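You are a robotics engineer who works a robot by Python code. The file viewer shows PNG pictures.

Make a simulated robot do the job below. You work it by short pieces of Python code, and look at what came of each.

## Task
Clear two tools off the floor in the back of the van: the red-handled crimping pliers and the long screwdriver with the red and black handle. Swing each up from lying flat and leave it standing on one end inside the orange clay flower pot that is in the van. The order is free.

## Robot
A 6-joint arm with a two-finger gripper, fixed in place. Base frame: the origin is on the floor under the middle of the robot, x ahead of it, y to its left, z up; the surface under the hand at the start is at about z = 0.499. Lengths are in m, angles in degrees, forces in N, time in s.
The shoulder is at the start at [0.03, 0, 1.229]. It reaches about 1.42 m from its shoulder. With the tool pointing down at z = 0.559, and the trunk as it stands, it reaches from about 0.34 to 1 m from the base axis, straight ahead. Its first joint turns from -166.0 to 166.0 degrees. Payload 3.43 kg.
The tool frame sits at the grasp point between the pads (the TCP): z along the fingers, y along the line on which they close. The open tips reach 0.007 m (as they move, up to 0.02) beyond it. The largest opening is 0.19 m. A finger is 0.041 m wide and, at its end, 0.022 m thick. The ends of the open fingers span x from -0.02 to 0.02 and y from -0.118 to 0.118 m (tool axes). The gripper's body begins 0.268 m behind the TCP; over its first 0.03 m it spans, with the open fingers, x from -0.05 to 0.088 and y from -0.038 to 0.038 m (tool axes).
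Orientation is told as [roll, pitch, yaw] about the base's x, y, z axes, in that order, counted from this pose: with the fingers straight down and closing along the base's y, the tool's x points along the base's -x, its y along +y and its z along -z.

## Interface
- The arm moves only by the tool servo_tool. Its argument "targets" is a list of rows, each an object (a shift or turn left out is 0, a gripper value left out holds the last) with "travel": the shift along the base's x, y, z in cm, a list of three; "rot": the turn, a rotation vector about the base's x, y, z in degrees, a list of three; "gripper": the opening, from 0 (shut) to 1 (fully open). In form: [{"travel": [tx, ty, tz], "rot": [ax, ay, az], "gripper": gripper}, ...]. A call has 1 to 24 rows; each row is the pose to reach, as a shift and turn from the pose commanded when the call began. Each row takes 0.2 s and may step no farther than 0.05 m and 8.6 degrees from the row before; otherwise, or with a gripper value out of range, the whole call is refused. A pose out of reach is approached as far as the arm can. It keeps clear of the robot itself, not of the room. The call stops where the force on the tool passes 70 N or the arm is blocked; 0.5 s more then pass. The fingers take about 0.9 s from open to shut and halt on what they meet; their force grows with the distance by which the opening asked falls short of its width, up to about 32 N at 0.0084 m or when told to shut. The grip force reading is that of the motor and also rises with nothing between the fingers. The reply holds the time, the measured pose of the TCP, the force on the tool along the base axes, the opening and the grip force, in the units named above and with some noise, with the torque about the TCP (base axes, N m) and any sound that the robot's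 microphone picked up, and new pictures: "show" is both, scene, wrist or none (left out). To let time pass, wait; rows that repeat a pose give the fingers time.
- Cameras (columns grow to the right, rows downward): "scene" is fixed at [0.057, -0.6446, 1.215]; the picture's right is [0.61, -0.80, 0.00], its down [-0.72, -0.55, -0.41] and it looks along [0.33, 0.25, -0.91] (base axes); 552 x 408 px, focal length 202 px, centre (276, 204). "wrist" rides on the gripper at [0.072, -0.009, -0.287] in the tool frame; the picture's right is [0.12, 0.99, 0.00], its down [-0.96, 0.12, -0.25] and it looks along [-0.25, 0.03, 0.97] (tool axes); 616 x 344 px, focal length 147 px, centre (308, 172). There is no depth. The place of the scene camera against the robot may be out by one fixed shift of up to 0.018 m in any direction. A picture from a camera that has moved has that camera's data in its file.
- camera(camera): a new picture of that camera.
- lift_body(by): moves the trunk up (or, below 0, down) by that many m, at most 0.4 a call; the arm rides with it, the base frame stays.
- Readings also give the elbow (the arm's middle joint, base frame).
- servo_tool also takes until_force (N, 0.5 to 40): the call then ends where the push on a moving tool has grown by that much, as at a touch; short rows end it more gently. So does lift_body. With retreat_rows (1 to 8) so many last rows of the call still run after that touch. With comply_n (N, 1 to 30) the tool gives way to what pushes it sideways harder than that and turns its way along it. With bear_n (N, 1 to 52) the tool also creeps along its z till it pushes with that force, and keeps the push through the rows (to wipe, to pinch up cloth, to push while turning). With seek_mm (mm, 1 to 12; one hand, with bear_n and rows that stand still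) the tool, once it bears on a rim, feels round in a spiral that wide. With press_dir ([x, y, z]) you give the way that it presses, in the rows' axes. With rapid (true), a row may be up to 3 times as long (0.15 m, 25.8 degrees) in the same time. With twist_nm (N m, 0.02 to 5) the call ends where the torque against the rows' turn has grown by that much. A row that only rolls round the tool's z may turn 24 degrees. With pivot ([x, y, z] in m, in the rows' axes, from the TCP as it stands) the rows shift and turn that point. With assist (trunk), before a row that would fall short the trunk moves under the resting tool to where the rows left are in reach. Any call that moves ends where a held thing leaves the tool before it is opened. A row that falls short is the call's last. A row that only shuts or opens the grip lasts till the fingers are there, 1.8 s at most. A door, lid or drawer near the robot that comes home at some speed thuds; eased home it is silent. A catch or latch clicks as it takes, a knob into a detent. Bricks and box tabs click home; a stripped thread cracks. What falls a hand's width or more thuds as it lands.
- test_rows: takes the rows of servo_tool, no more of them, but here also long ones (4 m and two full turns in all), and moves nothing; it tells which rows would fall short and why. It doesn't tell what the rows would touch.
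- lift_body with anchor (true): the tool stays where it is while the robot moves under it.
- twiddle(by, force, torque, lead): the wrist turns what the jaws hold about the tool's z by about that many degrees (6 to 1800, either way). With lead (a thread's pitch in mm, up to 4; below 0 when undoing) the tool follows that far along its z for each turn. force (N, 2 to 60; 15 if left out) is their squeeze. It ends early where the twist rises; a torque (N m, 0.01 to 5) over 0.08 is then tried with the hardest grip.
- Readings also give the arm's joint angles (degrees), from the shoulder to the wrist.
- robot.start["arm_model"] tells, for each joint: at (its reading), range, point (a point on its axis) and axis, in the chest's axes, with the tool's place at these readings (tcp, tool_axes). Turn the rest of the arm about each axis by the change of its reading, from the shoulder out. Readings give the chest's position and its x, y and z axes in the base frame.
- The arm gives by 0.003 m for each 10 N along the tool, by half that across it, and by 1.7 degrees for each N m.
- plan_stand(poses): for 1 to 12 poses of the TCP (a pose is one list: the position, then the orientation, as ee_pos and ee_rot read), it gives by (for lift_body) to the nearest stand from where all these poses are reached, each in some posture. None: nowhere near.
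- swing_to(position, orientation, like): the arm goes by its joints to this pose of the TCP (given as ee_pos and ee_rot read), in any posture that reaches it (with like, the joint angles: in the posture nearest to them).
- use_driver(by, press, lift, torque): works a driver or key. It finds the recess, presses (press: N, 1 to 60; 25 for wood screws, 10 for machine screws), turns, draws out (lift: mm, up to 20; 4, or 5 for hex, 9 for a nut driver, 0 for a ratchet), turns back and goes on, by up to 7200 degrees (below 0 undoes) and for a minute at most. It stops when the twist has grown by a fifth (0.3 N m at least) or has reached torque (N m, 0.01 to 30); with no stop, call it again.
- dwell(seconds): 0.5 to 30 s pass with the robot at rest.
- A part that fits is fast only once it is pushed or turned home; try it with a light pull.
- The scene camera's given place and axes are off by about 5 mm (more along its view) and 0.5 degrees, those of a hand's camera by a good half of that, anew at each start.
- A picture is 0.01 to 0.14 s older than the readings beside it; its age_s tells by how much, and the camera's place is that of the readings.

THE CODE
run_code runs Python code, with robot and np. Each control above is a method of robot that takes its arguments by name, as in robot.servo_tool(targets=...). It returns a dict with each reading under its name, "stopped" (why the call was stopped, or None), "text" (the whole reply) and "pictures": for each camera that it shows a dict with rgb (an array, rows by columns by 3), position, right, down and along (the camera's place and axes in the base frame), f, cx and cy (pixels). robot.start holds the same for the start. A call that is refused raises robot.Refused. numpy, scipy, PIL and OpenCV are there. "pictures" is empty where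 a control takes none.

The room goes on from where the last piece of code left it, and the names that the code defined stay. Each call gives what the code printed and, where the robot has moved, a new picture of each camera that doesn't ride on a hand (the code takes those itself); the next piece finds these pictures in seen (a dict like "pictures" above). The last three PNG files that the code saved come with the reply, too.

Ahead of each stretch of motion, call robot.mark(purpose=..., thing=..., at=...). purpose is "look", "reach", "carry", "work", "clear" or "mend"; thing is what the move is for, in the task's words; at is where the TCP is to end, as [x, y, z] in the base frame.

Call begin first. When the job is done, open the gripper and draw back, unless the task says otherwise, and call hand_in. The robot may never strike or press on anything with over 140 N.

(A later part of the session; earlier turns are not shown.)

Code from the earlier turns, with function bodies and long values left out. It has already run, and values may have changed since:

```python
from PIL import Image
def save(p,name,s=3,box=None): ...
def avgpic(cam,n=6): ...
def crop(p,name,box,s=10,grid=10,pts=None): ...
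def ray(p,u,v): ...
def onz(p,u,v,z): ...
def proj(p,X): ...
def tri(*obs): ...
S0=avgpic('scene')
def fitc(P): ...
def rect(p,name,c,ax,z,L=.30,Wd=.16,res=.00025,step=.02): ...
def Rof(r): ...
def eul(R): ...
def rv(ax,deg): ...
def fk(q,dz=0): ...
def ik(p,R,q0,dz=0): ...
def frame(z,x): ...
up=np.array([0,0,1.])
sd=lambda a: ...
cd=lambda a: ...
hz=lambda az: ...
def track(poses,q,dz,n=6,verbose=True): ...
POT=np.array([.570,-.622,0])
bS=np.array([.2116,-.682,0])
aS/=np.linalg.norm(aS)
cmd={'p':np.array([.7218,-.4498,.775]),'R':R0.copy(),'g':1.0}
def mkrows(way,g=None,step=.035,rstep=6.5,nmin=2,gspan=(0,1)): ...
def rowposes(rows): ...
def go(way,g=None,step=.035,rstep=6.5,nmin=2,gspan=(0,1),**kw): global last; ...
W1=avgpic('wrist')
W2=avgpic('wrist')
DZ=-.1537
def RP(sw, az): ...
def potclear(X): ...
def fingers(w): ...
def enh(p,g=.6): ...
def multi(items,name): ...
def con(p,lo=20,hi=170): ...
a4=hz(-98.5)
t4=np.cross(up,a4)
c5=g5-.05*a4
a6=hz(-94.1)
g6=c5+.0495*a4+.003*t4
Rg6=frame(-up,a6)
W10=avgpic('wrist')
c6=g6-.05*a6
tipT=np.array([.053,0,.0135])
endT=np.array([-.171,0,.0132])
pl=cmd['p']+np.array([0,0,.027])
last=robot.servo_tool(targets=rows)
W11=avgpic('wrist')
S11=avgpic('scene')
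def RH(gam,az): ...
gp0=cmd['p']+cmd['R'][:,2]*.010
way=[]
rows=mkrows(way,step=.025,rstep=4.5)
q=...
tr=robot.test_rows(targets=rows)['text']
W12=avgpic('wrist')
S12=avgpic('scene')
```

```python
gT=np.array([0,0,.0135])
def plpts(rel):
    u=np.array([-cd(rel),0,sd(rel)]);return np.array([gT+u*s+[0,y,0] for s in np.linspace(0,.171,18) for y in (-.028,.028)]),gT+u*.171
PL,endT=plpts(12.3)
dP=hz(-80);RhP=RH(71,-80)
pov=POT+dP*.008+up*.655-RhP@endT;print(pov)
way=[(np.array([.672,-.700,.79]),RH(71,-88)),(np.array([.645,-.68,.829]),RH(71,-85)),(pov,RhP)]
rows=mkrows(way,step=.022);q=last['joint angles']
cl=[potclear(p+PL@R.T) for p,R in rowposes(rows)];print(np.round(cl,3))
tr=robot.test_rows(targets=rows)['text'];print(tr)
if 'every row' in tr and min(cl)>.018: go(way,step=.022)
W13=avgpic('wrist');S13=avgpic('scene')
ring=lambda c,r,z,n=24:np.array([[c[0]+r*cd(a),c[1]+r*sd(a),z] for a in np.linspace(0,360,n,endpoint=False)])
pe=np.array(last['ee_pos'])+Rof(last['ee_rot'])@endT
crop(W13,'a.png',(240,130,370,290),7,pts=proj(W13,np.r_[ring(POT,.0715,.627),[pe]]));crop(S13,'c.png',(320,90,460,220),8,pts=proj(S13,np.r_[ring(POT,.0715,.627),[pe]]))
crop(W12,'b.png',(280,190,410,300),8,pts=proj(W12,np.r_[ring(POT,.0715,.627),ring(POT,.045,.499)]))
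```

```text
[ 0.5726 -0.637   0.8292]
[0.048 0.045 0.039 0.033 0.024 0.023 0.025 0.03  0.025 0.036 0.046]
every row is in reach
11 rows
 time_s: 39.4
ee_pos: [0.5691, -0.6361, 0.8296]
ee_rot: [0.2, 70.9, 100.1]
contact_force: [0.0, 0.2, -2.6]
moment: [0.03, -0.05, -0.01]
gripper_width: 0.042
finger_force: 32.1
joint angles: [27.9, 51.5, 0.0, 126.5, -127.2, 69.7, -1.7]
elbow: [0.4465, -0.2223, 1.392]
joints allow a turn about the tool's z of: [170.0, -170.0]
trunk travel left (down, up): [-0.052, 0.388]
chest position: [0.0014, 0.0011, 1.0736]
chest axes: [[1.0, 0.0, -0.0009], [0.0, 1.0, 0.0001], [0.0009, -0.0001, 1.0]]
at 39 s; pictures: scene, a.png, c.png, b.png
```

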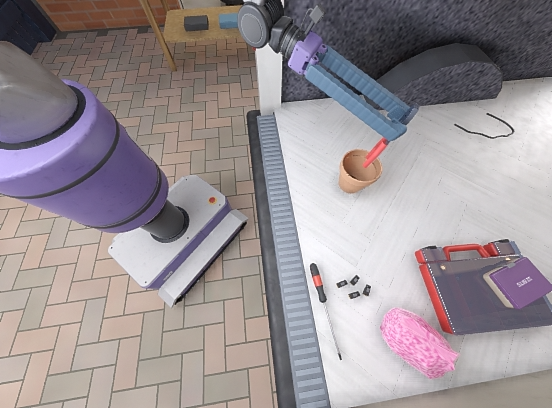

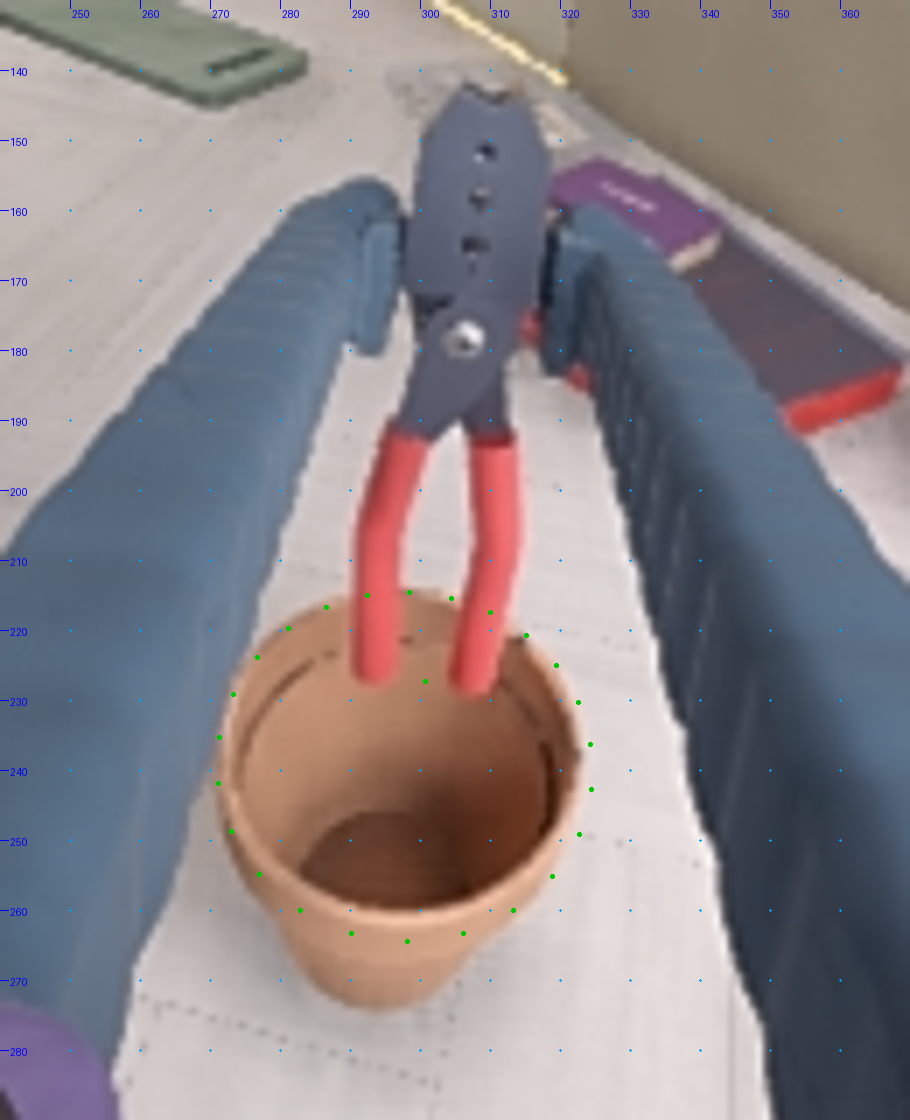

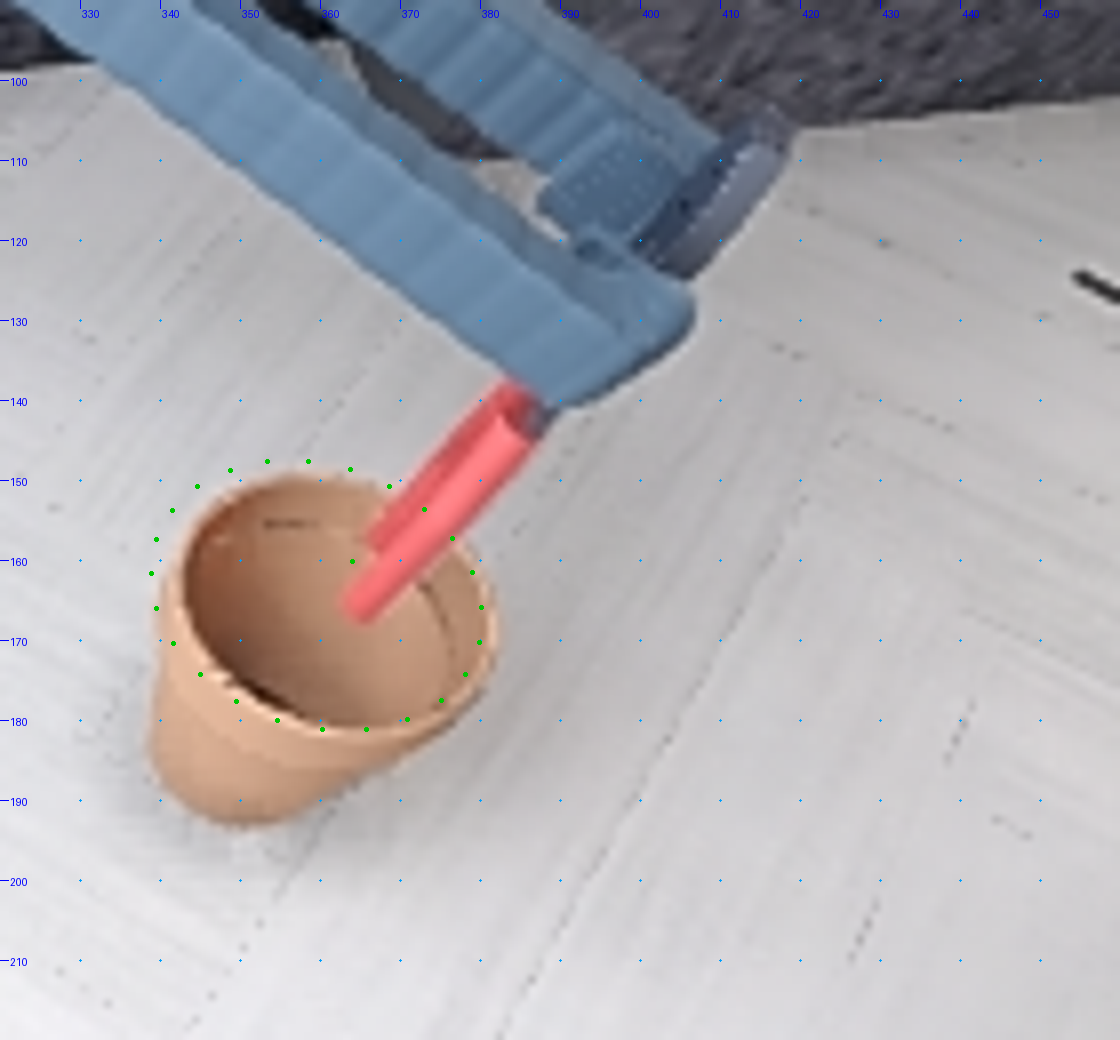

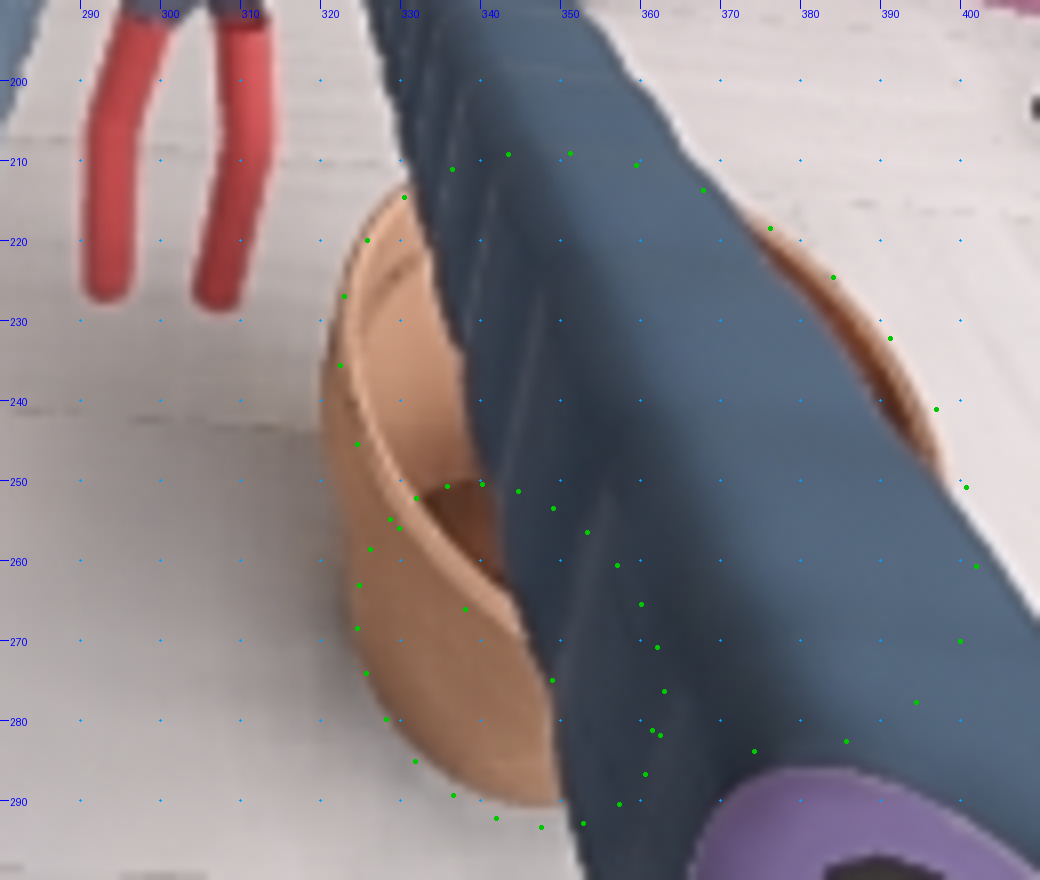

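```python
POT=np.array([.572,-.624,0])
pb=POT+dP*.009+up*.507-RhP@endT
robot.mark(purpose='carry',thing='red-handled crimping pliers',at=pb.tolist())
go([(pb+up*.018,RhP)],step=.025)
if not last['stopped']:
    go([(pb-up*.008,RhP)],step=.003,until_force=2.2)
W14=avgpic('wrist');S14=avgpic('scene')
crop(W14,'a.png',(240,130,370,290),7);crop(S14,'c.png',(320,110,430,210),9)
```

```text
7 rows
 time_s: 41.3
ee_pos: [0.5731, -0.6383, 0.6992]
ee_rot: [0.2, 70.9, 100.3]
contact_force: [-0.2, 0.9, -2.1]
moment: [0.02, 0.01, 0.01]
gripper_width: 0.042
finger_force: 31.7
joint angles: [28.0, 65.7, 0.0, 120.2, -129.4, 74.6, 4.8]
elbow: [0.5025, -0.2493, 1.2691]
joints allow a turn about the tool's z of: [160.0, -170.0]
trunk travel left (down, up): [-0.052, 0.388]
chest position: [0.0013, 0.0011, 1.0736]
chest axes: [[1.0, 0.0, -0.0008], [0.0, 1.0, 0.0001], [0.0008, -0.0001, 1.0]]
10 rows
 time_s: 43.3
ee_pos: [0.5741, -0.639, 0.6843]
ee_rot: [0.4, 71.0, 100.3]
contact_force: [-0.6, -0.5, -0.3]
moment: [-0.05, 0.01, 0.03]
gripper_width: 0.042
finger_force: 31.0
joint angles: [27.9, 67.2, 0.0, 119.3, -129.4, 75.0, 5.3]
elbow: [0.5086, -0.2547, 1.2547]
joints allow a turn about the tool's z of: [160.0, -170.0]
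trunk travel left (down, up): [-0.052, 0.388]
chest position: [0.0014, 0.0011, 1.0736]
chest axes: [[1.0, 0.0, -0.001], [0.0, 1.0, 0.0001], [0.001, -0.0001, 1.0]]
stopped in row 7: the force on the tool changed by as much as was asked; the commanded pose now lies on the row's line, as far along as the tool got
at 43 s; pictures: scene, a.png, c.png
```

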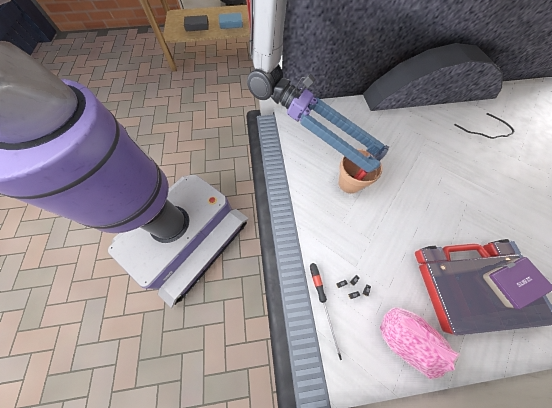

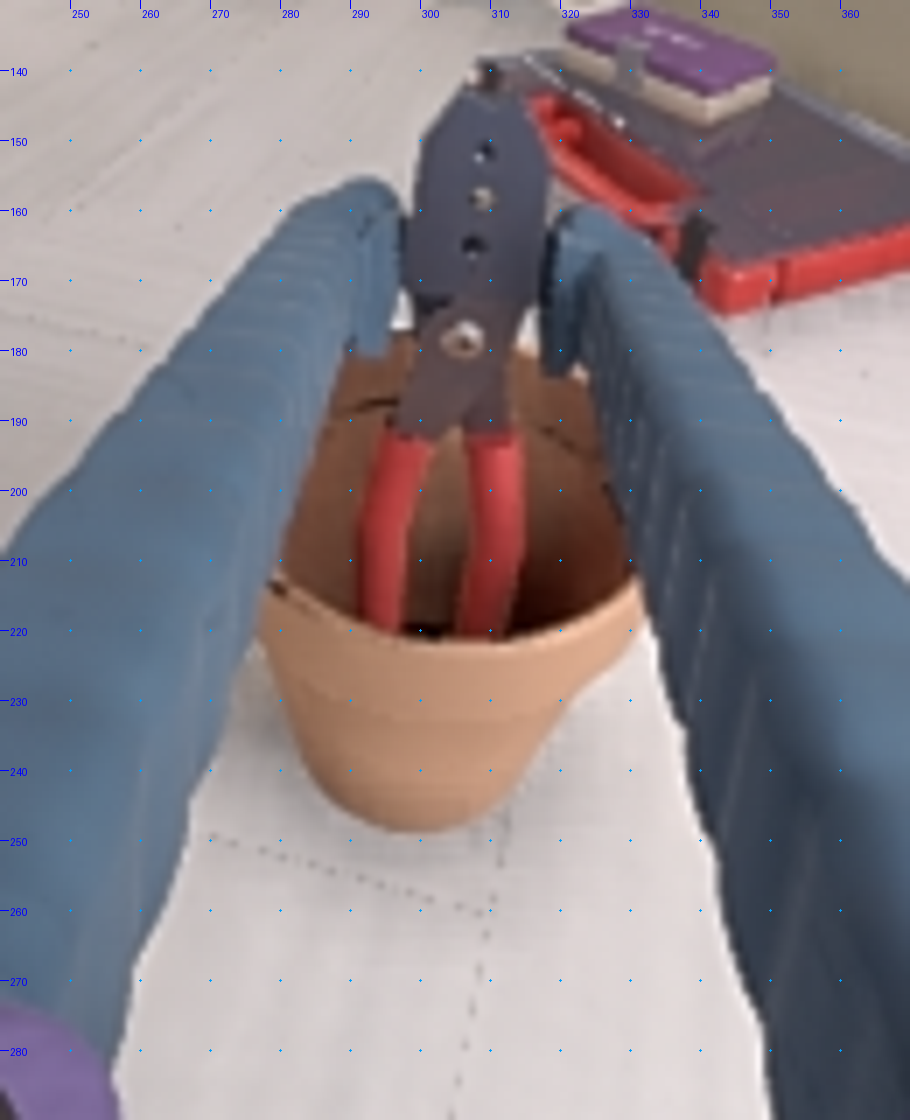

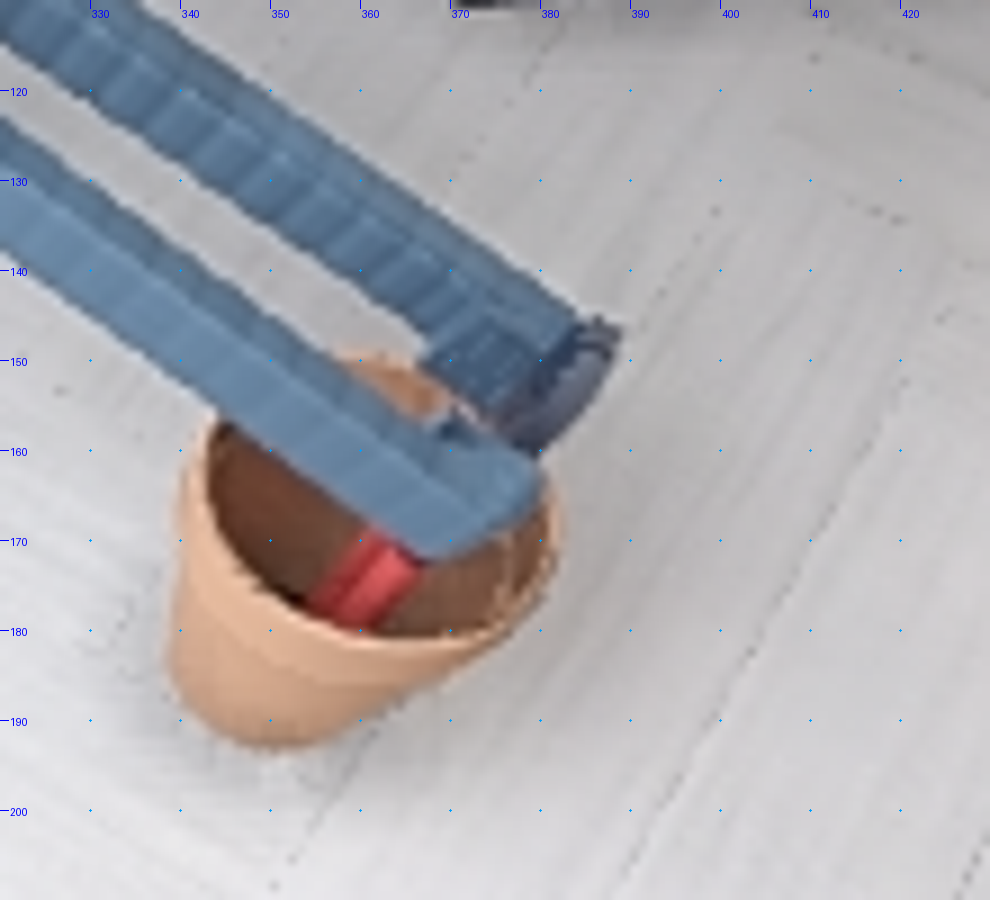

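```python
cmd['R']=RhP
feet=cmd['p']+RhP@endT;print(feet,(feet-POT)@dP)
way=[(feet-up*dz-RH(g,-80)@endT,RH(g,-80)) for g,dz in ((65,.0005),(58.5,.001))]
robot.mark(purpose='carry',thing='red-handled crimping pliers',at=way[-1][0].tolist())
go(way,step=.01,rstep=2.5)
W15=avgpic('wrist');S15=avgpic('scene')
crop(W15,'a.png',(240,130,370,290),7);crop(S15,'c.png',(320,110,430,210),9)
```

```text
[ 0.5729 -0.6319  0.5101] 0.007950582194888527
6 rows
 time_s: 44.8
ee_pos: [0.5803, -0.6763, 0.6774]
ee_rot: [0.3, 58.4, 100.3]
contact_force: [-1.6, -0.1, -0.1]
moment: [0.01, -0.02, 0.09]
gripper_width: 0.042
finger_force: 31.6
joint angles: [33.9, 59.8, 0.0, 116.3, -131.9, 55.9, -3.5]
elbow: [0.4611, -0.2862, 1.322]
joints allow a turn about the tool's z of: [170.0, -170.0]
trunk travel left (down, up): [-0.052, 0.388]
chest position: [0.0013, 0.001, 1.0736]
chest axes: [[1.0, 0.0, -0.0009], [0.0, 1.0, 0.0001], [0.0009, -0.0001, 1.0]]
at 45 s; pictures: scene, a.png, c.png
```

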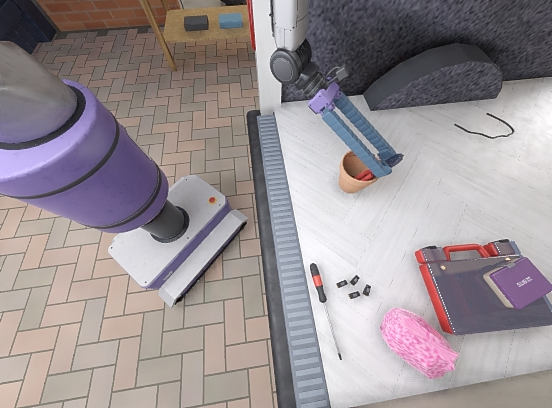

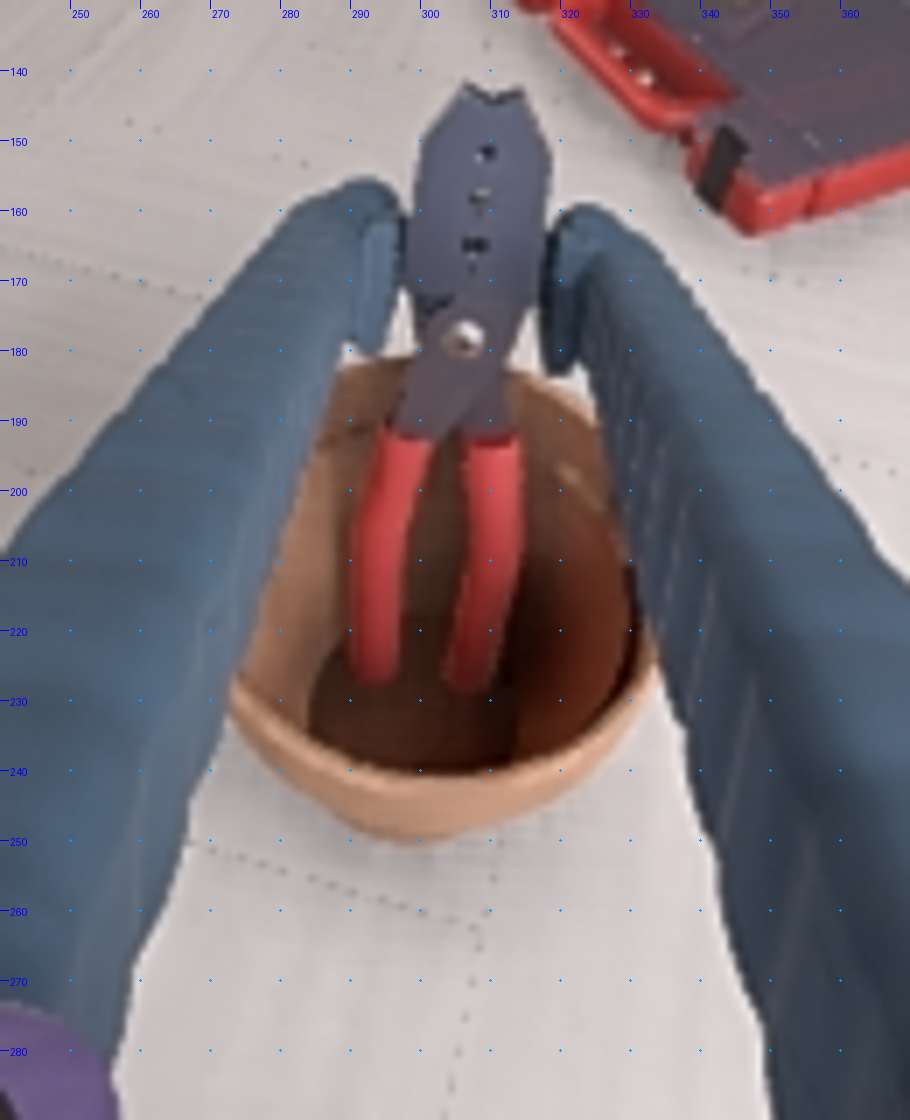

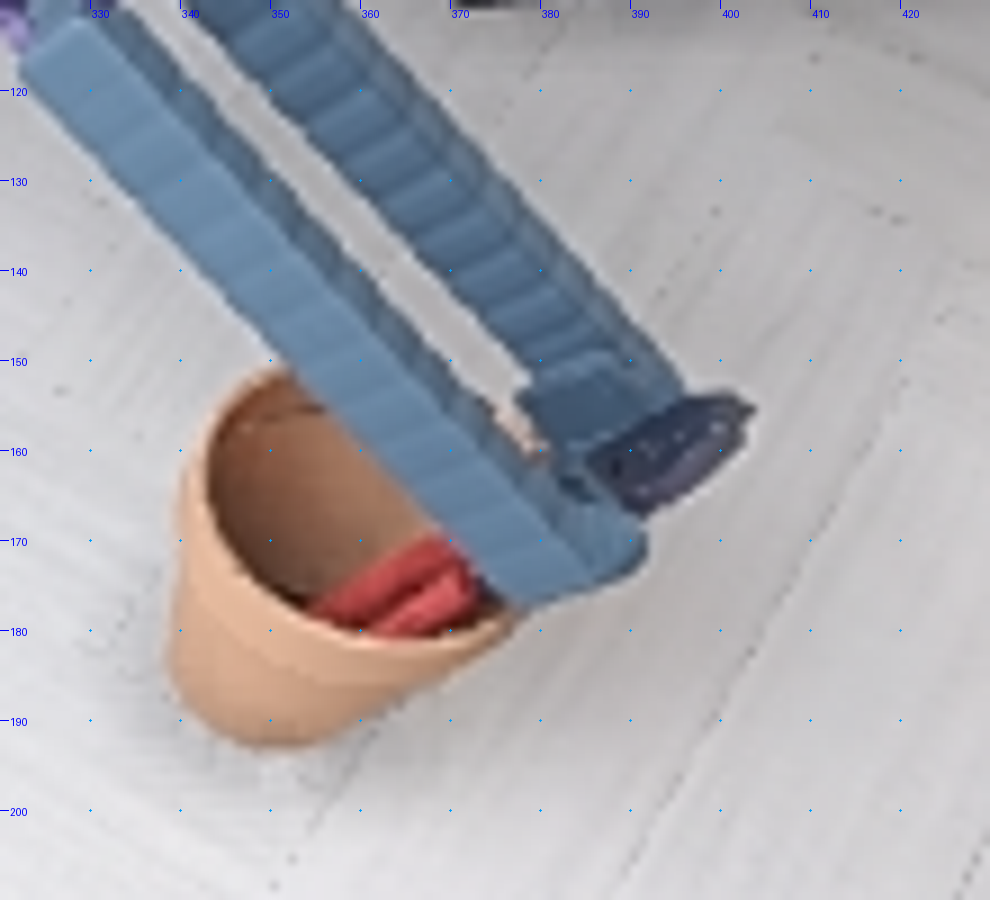

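```python
pr=cmd['p']-cmd['R'][:,2]*.05+up*.01
robot.mark(purpose='clear',thing='red-handled crimping pliers',at=pr.tolist())
rows=[{'gripper':g} for g in (.21,.23,.25,.27,.31,.36)];cmd['g']=.36
rows+=mkrows([(pr,cmd['R'])],step=.025)
last=robot.servo_tool(targets=rows);print(last['text']);cmd['p']=pr if not last['stopped'] else np.array(last['ee_pos'])
W16=avgpic('wrist');S16=avgpic('scene')
crop(W16,'a.png',(240,130,370,290),7);crop(S16,'c.png',(320,110,430,210),9)
```

```text
time_s: 48.2
ee_pos: [0.5728, -0.6363, 0.7138]
ee_rot: [-0.1, 58.3, 100.0]
contact_force: [0.0, 0.4, 0.6]
moment: [0.0, 0.03, 0.01]
gripper_width: 0.068
finger_force: 0.1
joint angles: [30.9, 55.5, 0.0, 122.0, -129.9, 56.7, -2.1]
elbow: [0.4507, -0.2565, 1.3598]
joints allow a turn about the tool's z of: [170.0, -170.0]
trunk travel left (down, up): [-0.052, 0.388]
chest position: [0.0012, 0.0012, 1.0736]
chest axes: [[1.0, 0.0, -0.0008], [0.0, 1.0, -0.0001], [0.0008, 0.0001, 1.0]]
at 48 s; pictures: scene, a.png, c.png
```

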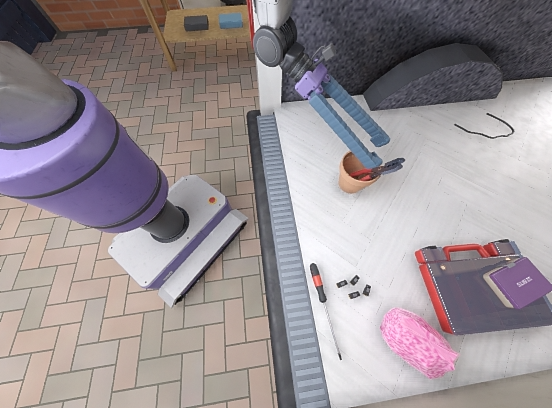

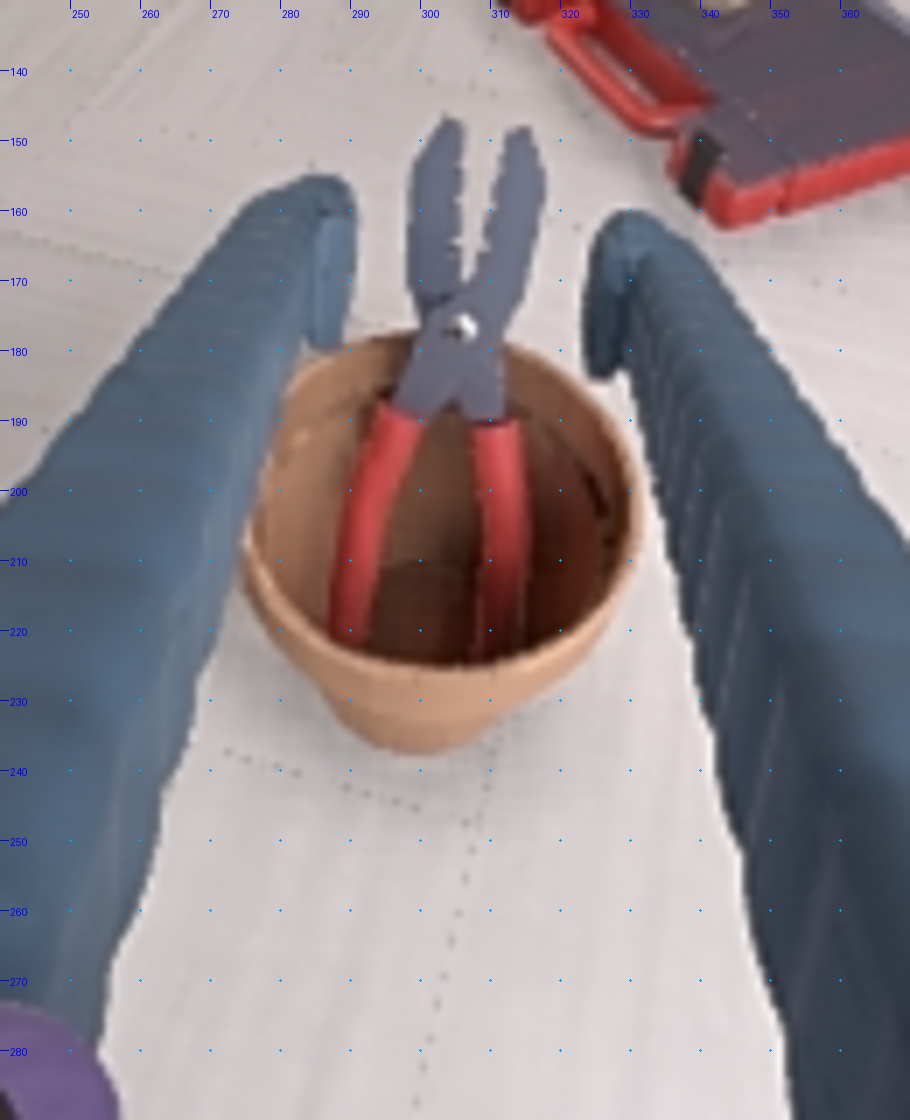

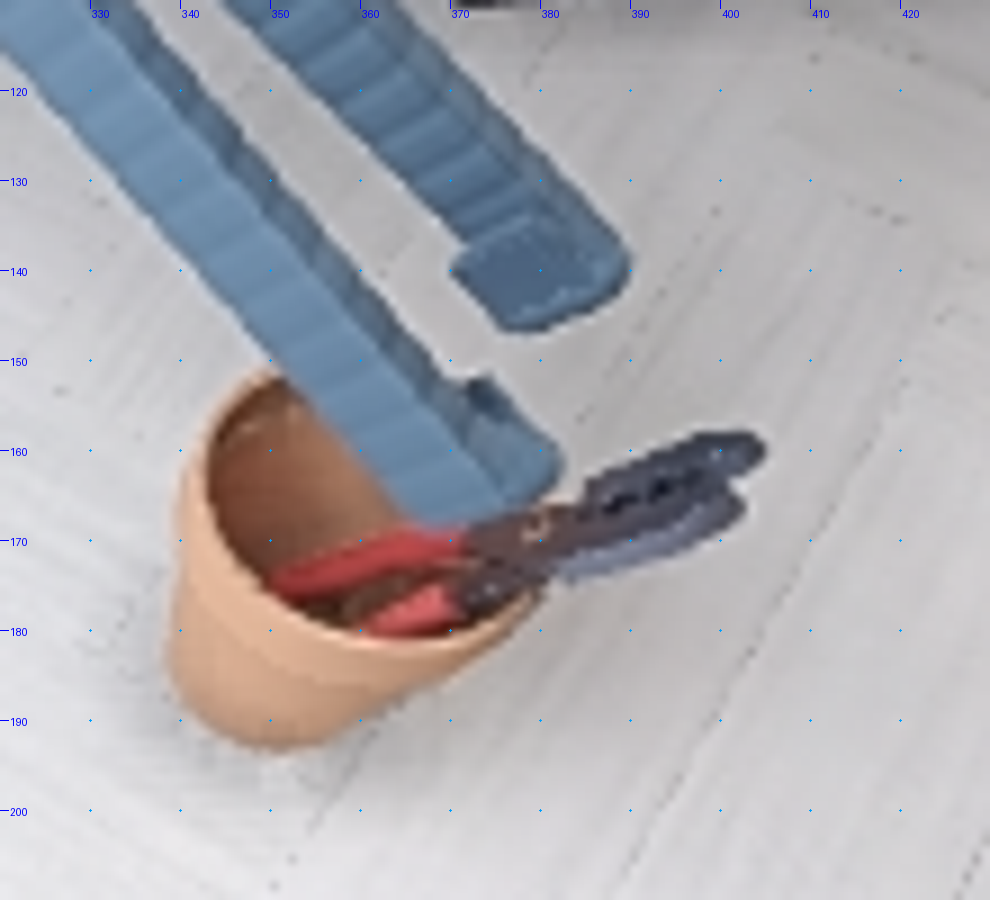

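```python
Sc=dict(S16);Sc['position']=S16['position']+np.array([0,.006,0])
print('tip',tri((Sc,404.8,160),(W16,304,146.7)),tri((Sc,402.7,166.3),(W16,315,148)),'pivot',tri((Sc,379.5,168.5),(W16,305.7,176.8)))
print('butt',tri((S0,312.6,263),(W2,506,136.5),(W12,470,254)),'tip',tri((S0,341,360),(W2,563.5,31.5),(W12,462.7,203)))
ims=[rect(p,None,bS-aS*.14,-aS,.513,L=.32,Wd=.12) for p in (S0,W1)]
im=Image.new('RGB',(ims[0].width,2*ims[0].height));im.paste(ims[0],(0,0));im.paste(ims[1],(0,ims[0].height));im.save('a.png')
gS=bS-aS*.094+up*.5195+np.array([0,.003,0]);RgS=frame(-up,-aS)
def show(way,extra=None,**kw):
    q=last['joint angles']
    for p,R in rowposes(mkrows(way,**kw)):
        q,e=ik(p,R,q,DZ);P=fk(q,DZ)[2];w=P[5]
        print(p.round(3),np.round(q),'%.4f'%e,'elbow z %.2f'%P[3][2],'walls %.2f %.2f'%((.742-w[0])*.70+(-.1475-w[1])*.71,(w[0]+.0386)*.704+(w[1]+.9657)*.71),extra(p,R) if extra else '')
way=[(np.array([.49,-.625,.735]),RH(46,-96)),(np.array([.35,-.68,.70]),RH(20,-122)),(gS+up*.075,RgS)]
show(way,step=.035,rstep=6)
```

```text
tip (array([ 0.603 , -0.7244,  0.703 ]), [0.0012858551157729093, 0.0012858551157728009]) (array([ 0.5756, -0.7284,  0.7039]), [0.0010903311993449823, 0.0010903311993450387]) pivot (array([ 0.5818, -0.6806,  0.6429]), [0.0017026068312227841, 0.0017026068312227176])
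butt (array([ 0.2116, -0.6786,  0.508 ]), [0.0036936871962232826, 0.004255839297465125, 0.005085860840293031]) tip (array([ 0.0369, -0.886 ,  0.5097]), [0.005770393780045381, 0.007394437187941479, 0.002461460416385511])
[ 0.561 -0.631  0.719] [  31.   54.    0.  122. -126.   54.   -4.] 0.0000 elbow z 1.37 walls 0.26 0.87 
[ 0.537 -0.627  0.727] [  31.   51.    0.  121. -120.   50.   -7.] 0.0000 elbow z 1.40 walls 0.26 0.87 
[ 0.514 -0.625  0.733] [  32.   49.    0.  121. -112.   45.  -12.] 0.0000 elbow z 1.42 walls 0.27 0.86 
[ 0.491 -0.625  0.735] [  34.   47.    0.  120. -105.   41.  -18.] 0.0000 elbow z 1.43 walls 0.28 0.85 
[ 0.469 -0.627  0.734] [ 36.  46.   0. 118. -97.  38. -25.] 0.0000 elbow z 1.44 walls 0.30 0.83 
[ 0.447 -0.633  0.73 ] [ 39.  45.   0. 116. -87.  35. -33.] 0.0000 elbow z 1.45 walls 0.33 0.80 
[ 0.427 -0.643  0.725] [ 42.  45.   0. 113. -76.  32. -42.] 0.0000 elbow z 1.45 walls 0.36 0.77 
[ 0.405 -0.653  0.719] [ 46.  45.   0. 110. -65.  30. -52.] 0.0000 elbow z 1.45 walls 0.40 0.73 
[ 0.384 -0.665  0.711] [ 49.  45.   0. 108. -55.  29. -62.] 0.0000 elbow z 1.45 walls 0.45 0.68 
[ 0.361 -0.676  0.704] [ 53.  45.   0. 106. -46.  28. -71.] 0.0000 elbow z 1.44 walls 0.49 0.64 
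[ 0.336 -0.685  0.695] [ 57.  46.   0. 105. -39.  27. -80.] 0.0000 elbow z 1.44 walls 0.54 0.59 
[ 0.31  -0.695  0.685] [ 61.  46.   0. 104. -31.  27. -89.] 0.0000 elbow z 1.44 walls 0.59 0.54 
[ 0.284 -0.705  0.672] [ 65.  48.   0. 102. -24.  26. -98.] 0.0000 elbow z 1.43 walls 0.63 0.50 
[ 0.256 -0.715  0.657] [  68.   49.    0.  101.  -17.   27. -106.] 0.0000 elbow z 1.42 walls 0.68 0.45 
[ 0.227 -0.725  0.641] [  72.   51.    0.   99.  -11.   28. -114.] 0.0000 elbow z 1.40 walls 0.73 0.40 
[ 0.198 -0.735  0.623] [  76.   53.    0.   96.   -6.   29. -122.] 0.0000 elbow z 1.38 walls 0.77 0.36 
[ 0.167 -0.746  0.604] [  79.   55.    0.   94.   -2.   31. -128.] 0.0000 elbow z 1.36 walls 0.82 0.31 
[ 0.152 -0.752  0.594] [  81.   56.    0.   92.   -0.   31. -131.] 0.0000 elbow z 1.35 walls 0.84 0.29
at 48 s; pictures: a.png
```

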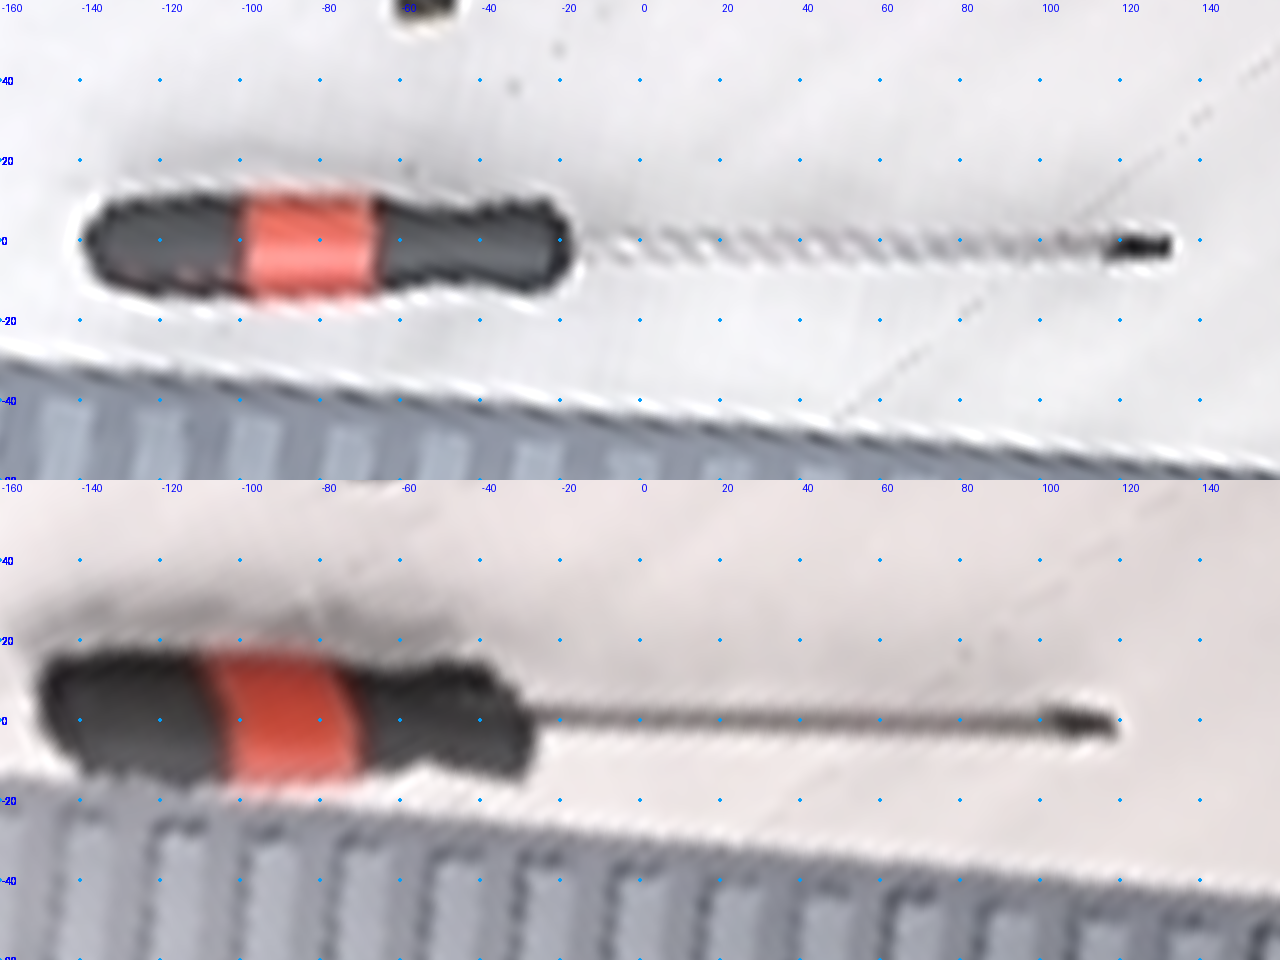

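```python
gS=bS-aS*.082+up*.5195
way[-1]=(gS+up*.06,RgS)
tr=robot.test_rows(targets=mkrows(way,.23,step=.035,rstep=6))['text'];print(tr)
if 'every row' in tr:
    robot.mark(purpose='reach',thing='long screwdriver with the red and black handle',at=gS.tolist())
    go(way,.23,step=.035,rstep=6)
W17=avgpic('wrist');S17=avgpic('scene');save(W17,'a.png',3);cS=bS-aS*.14;rect(W17,'b.png',cS,-aS,.513,L=.32,Wd=.14);crop(S17,'c.png',(320,130,430,210),11)
```

```text
every row is in reach
18 rows
 time_s: 52.5
ee_pos: [0.159, -0.7458, 0.58]
ee_rot: [0.0, 0.1, 50.7]
contact_force: [-0.3, -0.4, -0.2]
moment: [0.03, 0.04, -0.01]
gripper_width: 0.0428
finger_force: 0.1
joint angles: [80.2, 57.1, 0.0, 92.9, 0.0, 29.9, -130.9]
elbow: [0.1158, -0.4963, 1.3469]
joints allow a turn about the tool's z of: [300.0, -40.0]
trunk travel left (down, up): [-0.052, 0.388]
chest position: [0.0004, 0.0003, 1.0738]
chest axes: [[1.0, 0.0, -0.0003], [0.0, 1.0, 0.0001], [0.0003, -0.0001, 1.0]]
at 53 s; pictures: scene, a.png, b.png, c.png
```

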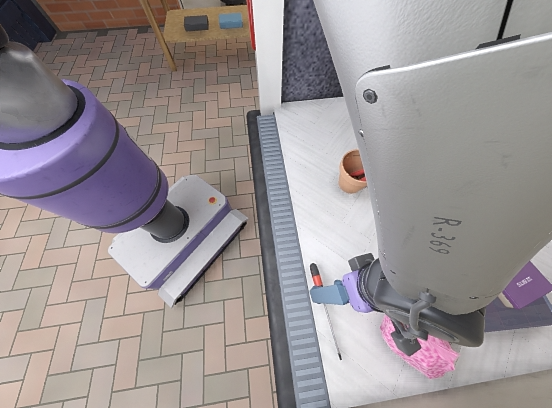

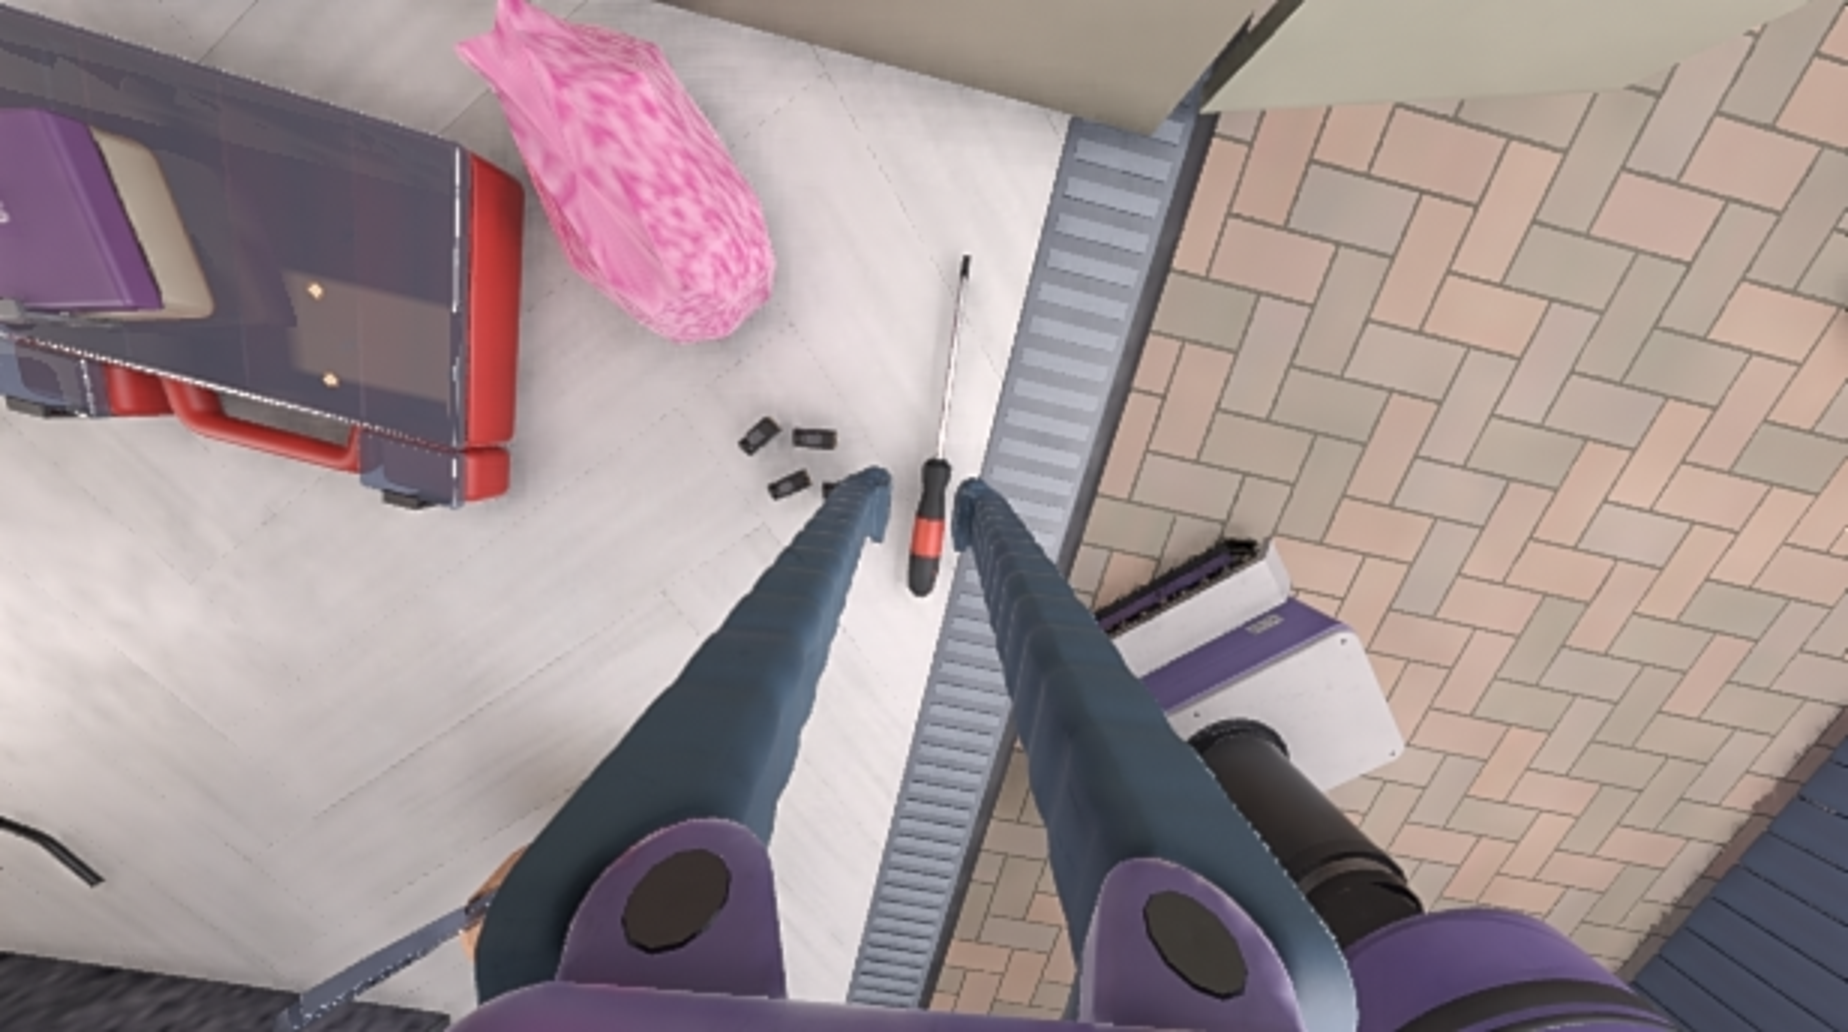

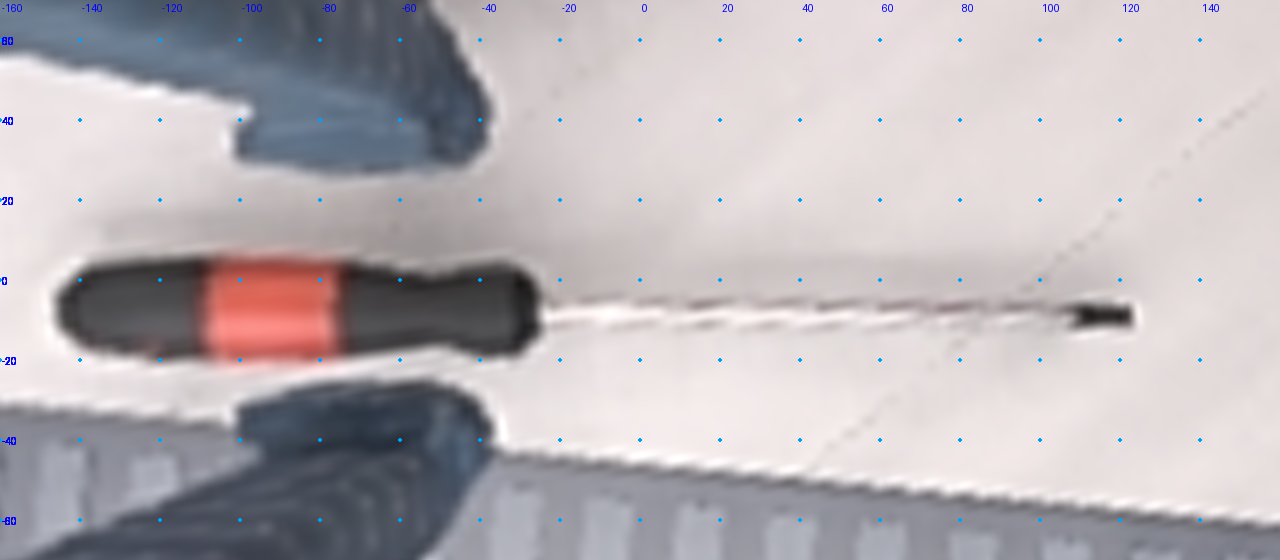

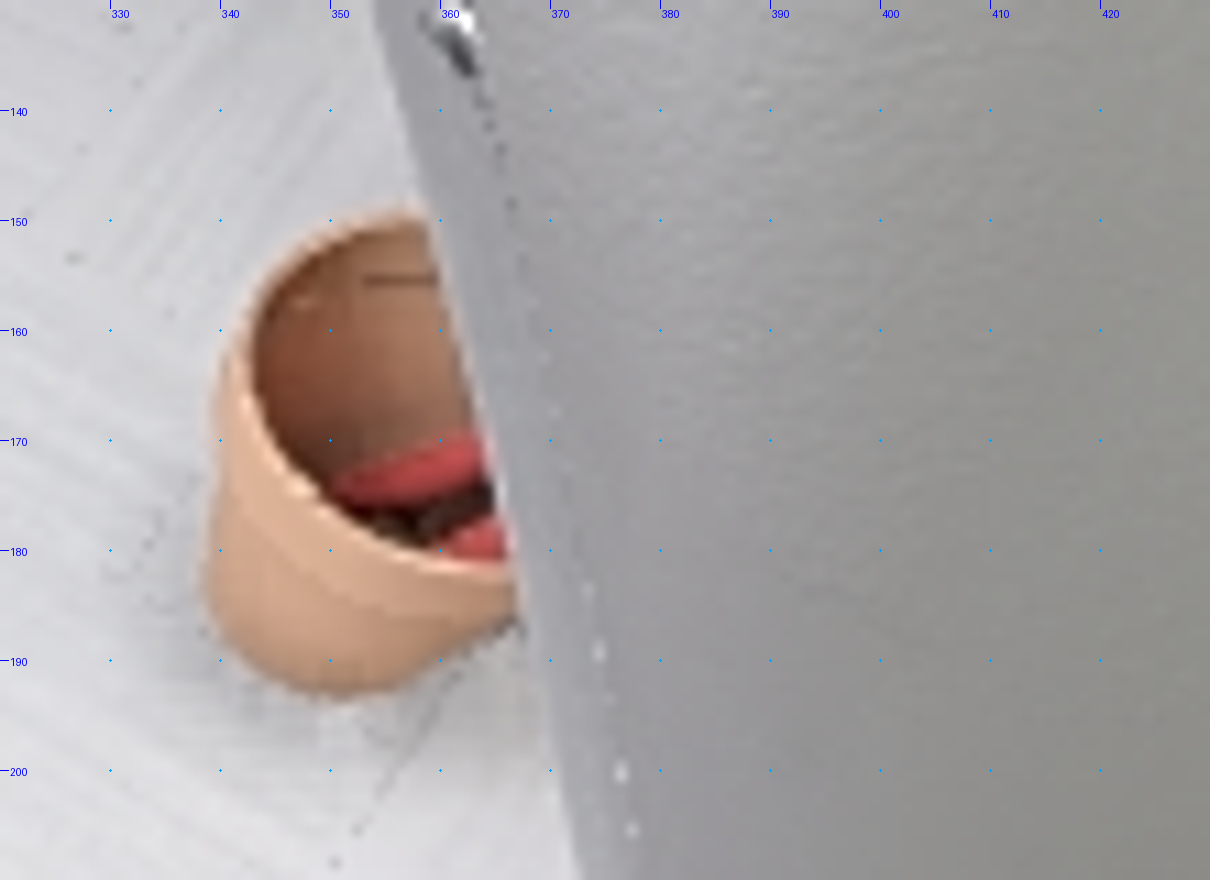

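```python
a7=-aS;t7=np.cross(up,a7)
gS=cS-.061*a7-.008*t7+up*.5205;RgS2=rv(up,-.4)@RgS
robot.mark(purpose='reach',thing='long screwdriver with the red and black handle',at=gS.tolist())
go([(gS+up*.028,RgS2),(gS,RgS2)],.2,step=.013)
if not last['stopped'] and last['ee_pos'][2]<.524:
    last=robot.servo_tool(targets=[{'gripper':.15},{'gripper':.11},{'gripper':0.0},{'gripper':0.0}]);print(last['text']);cmd['g']=0
W18=avgpic('wrist');rect(W18,'b.png',cS,-aS,.513,L=.32,Wd=.14)
```

```text
6 rows
 time_s: 54.3
ee_pos: [0.1543, -0.7406, 0.5223]
ee_rot: [0.1, 0.1, 50.2]
contact_force: [-0.1, -0.2, -0.5]
moment: [-0.02, 0.01, 0.03]
gripper_width: 0.0397
finger_force: 0.1
joint angles: [80.4, 61.7, 0.0, 92.6, -0.2, 25.7, -130.4]
elbow: [0.1156, -0.5171, 1.3042]
joints allow a turn about the tool's z of: [300.0, -40.0]
trunk travel left (down, up): [-0.052, 0.388]
chest position: [0.0005, 0.0001, 1.0738]
chest axes: [[1.0, 0.0, -0.0003], [0.0, 1.0, 0.0003], [0.0003, -0.0003, 1.0]]
time_s: 55.4
ee_pos: [0.1546, -0.7406, 0.5223]
ee_rot: [0.1, 0.0, 50.3]
contact_force: [0.4, -0.4, 0.5]
mean force: [-0.23, 0.17, 0.24]
moment: [0.03, -0.03, 0.02]
gripper_width: 0.0276
finger_force: 31.2
joint angles: [80.4, 61.7, 0.0, 92.4, -0.2, 25.9, -130.5]
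elbow: [0.1156, -0.5171, 1.3042]
joints allow a turn about the tool's z of: [300.0, -40.0]
trunk travel left (down, up): [-0.052, 0.388]
chest position: [0.0005, 0.0003, 1.0738]
chest axes: [[1.0, 0.0, -0.0003], [0.0, 1.0, 0.0001], [0.0003, -0.0001, 1.0]]
at 55 s; pictures: scene, b.png
```

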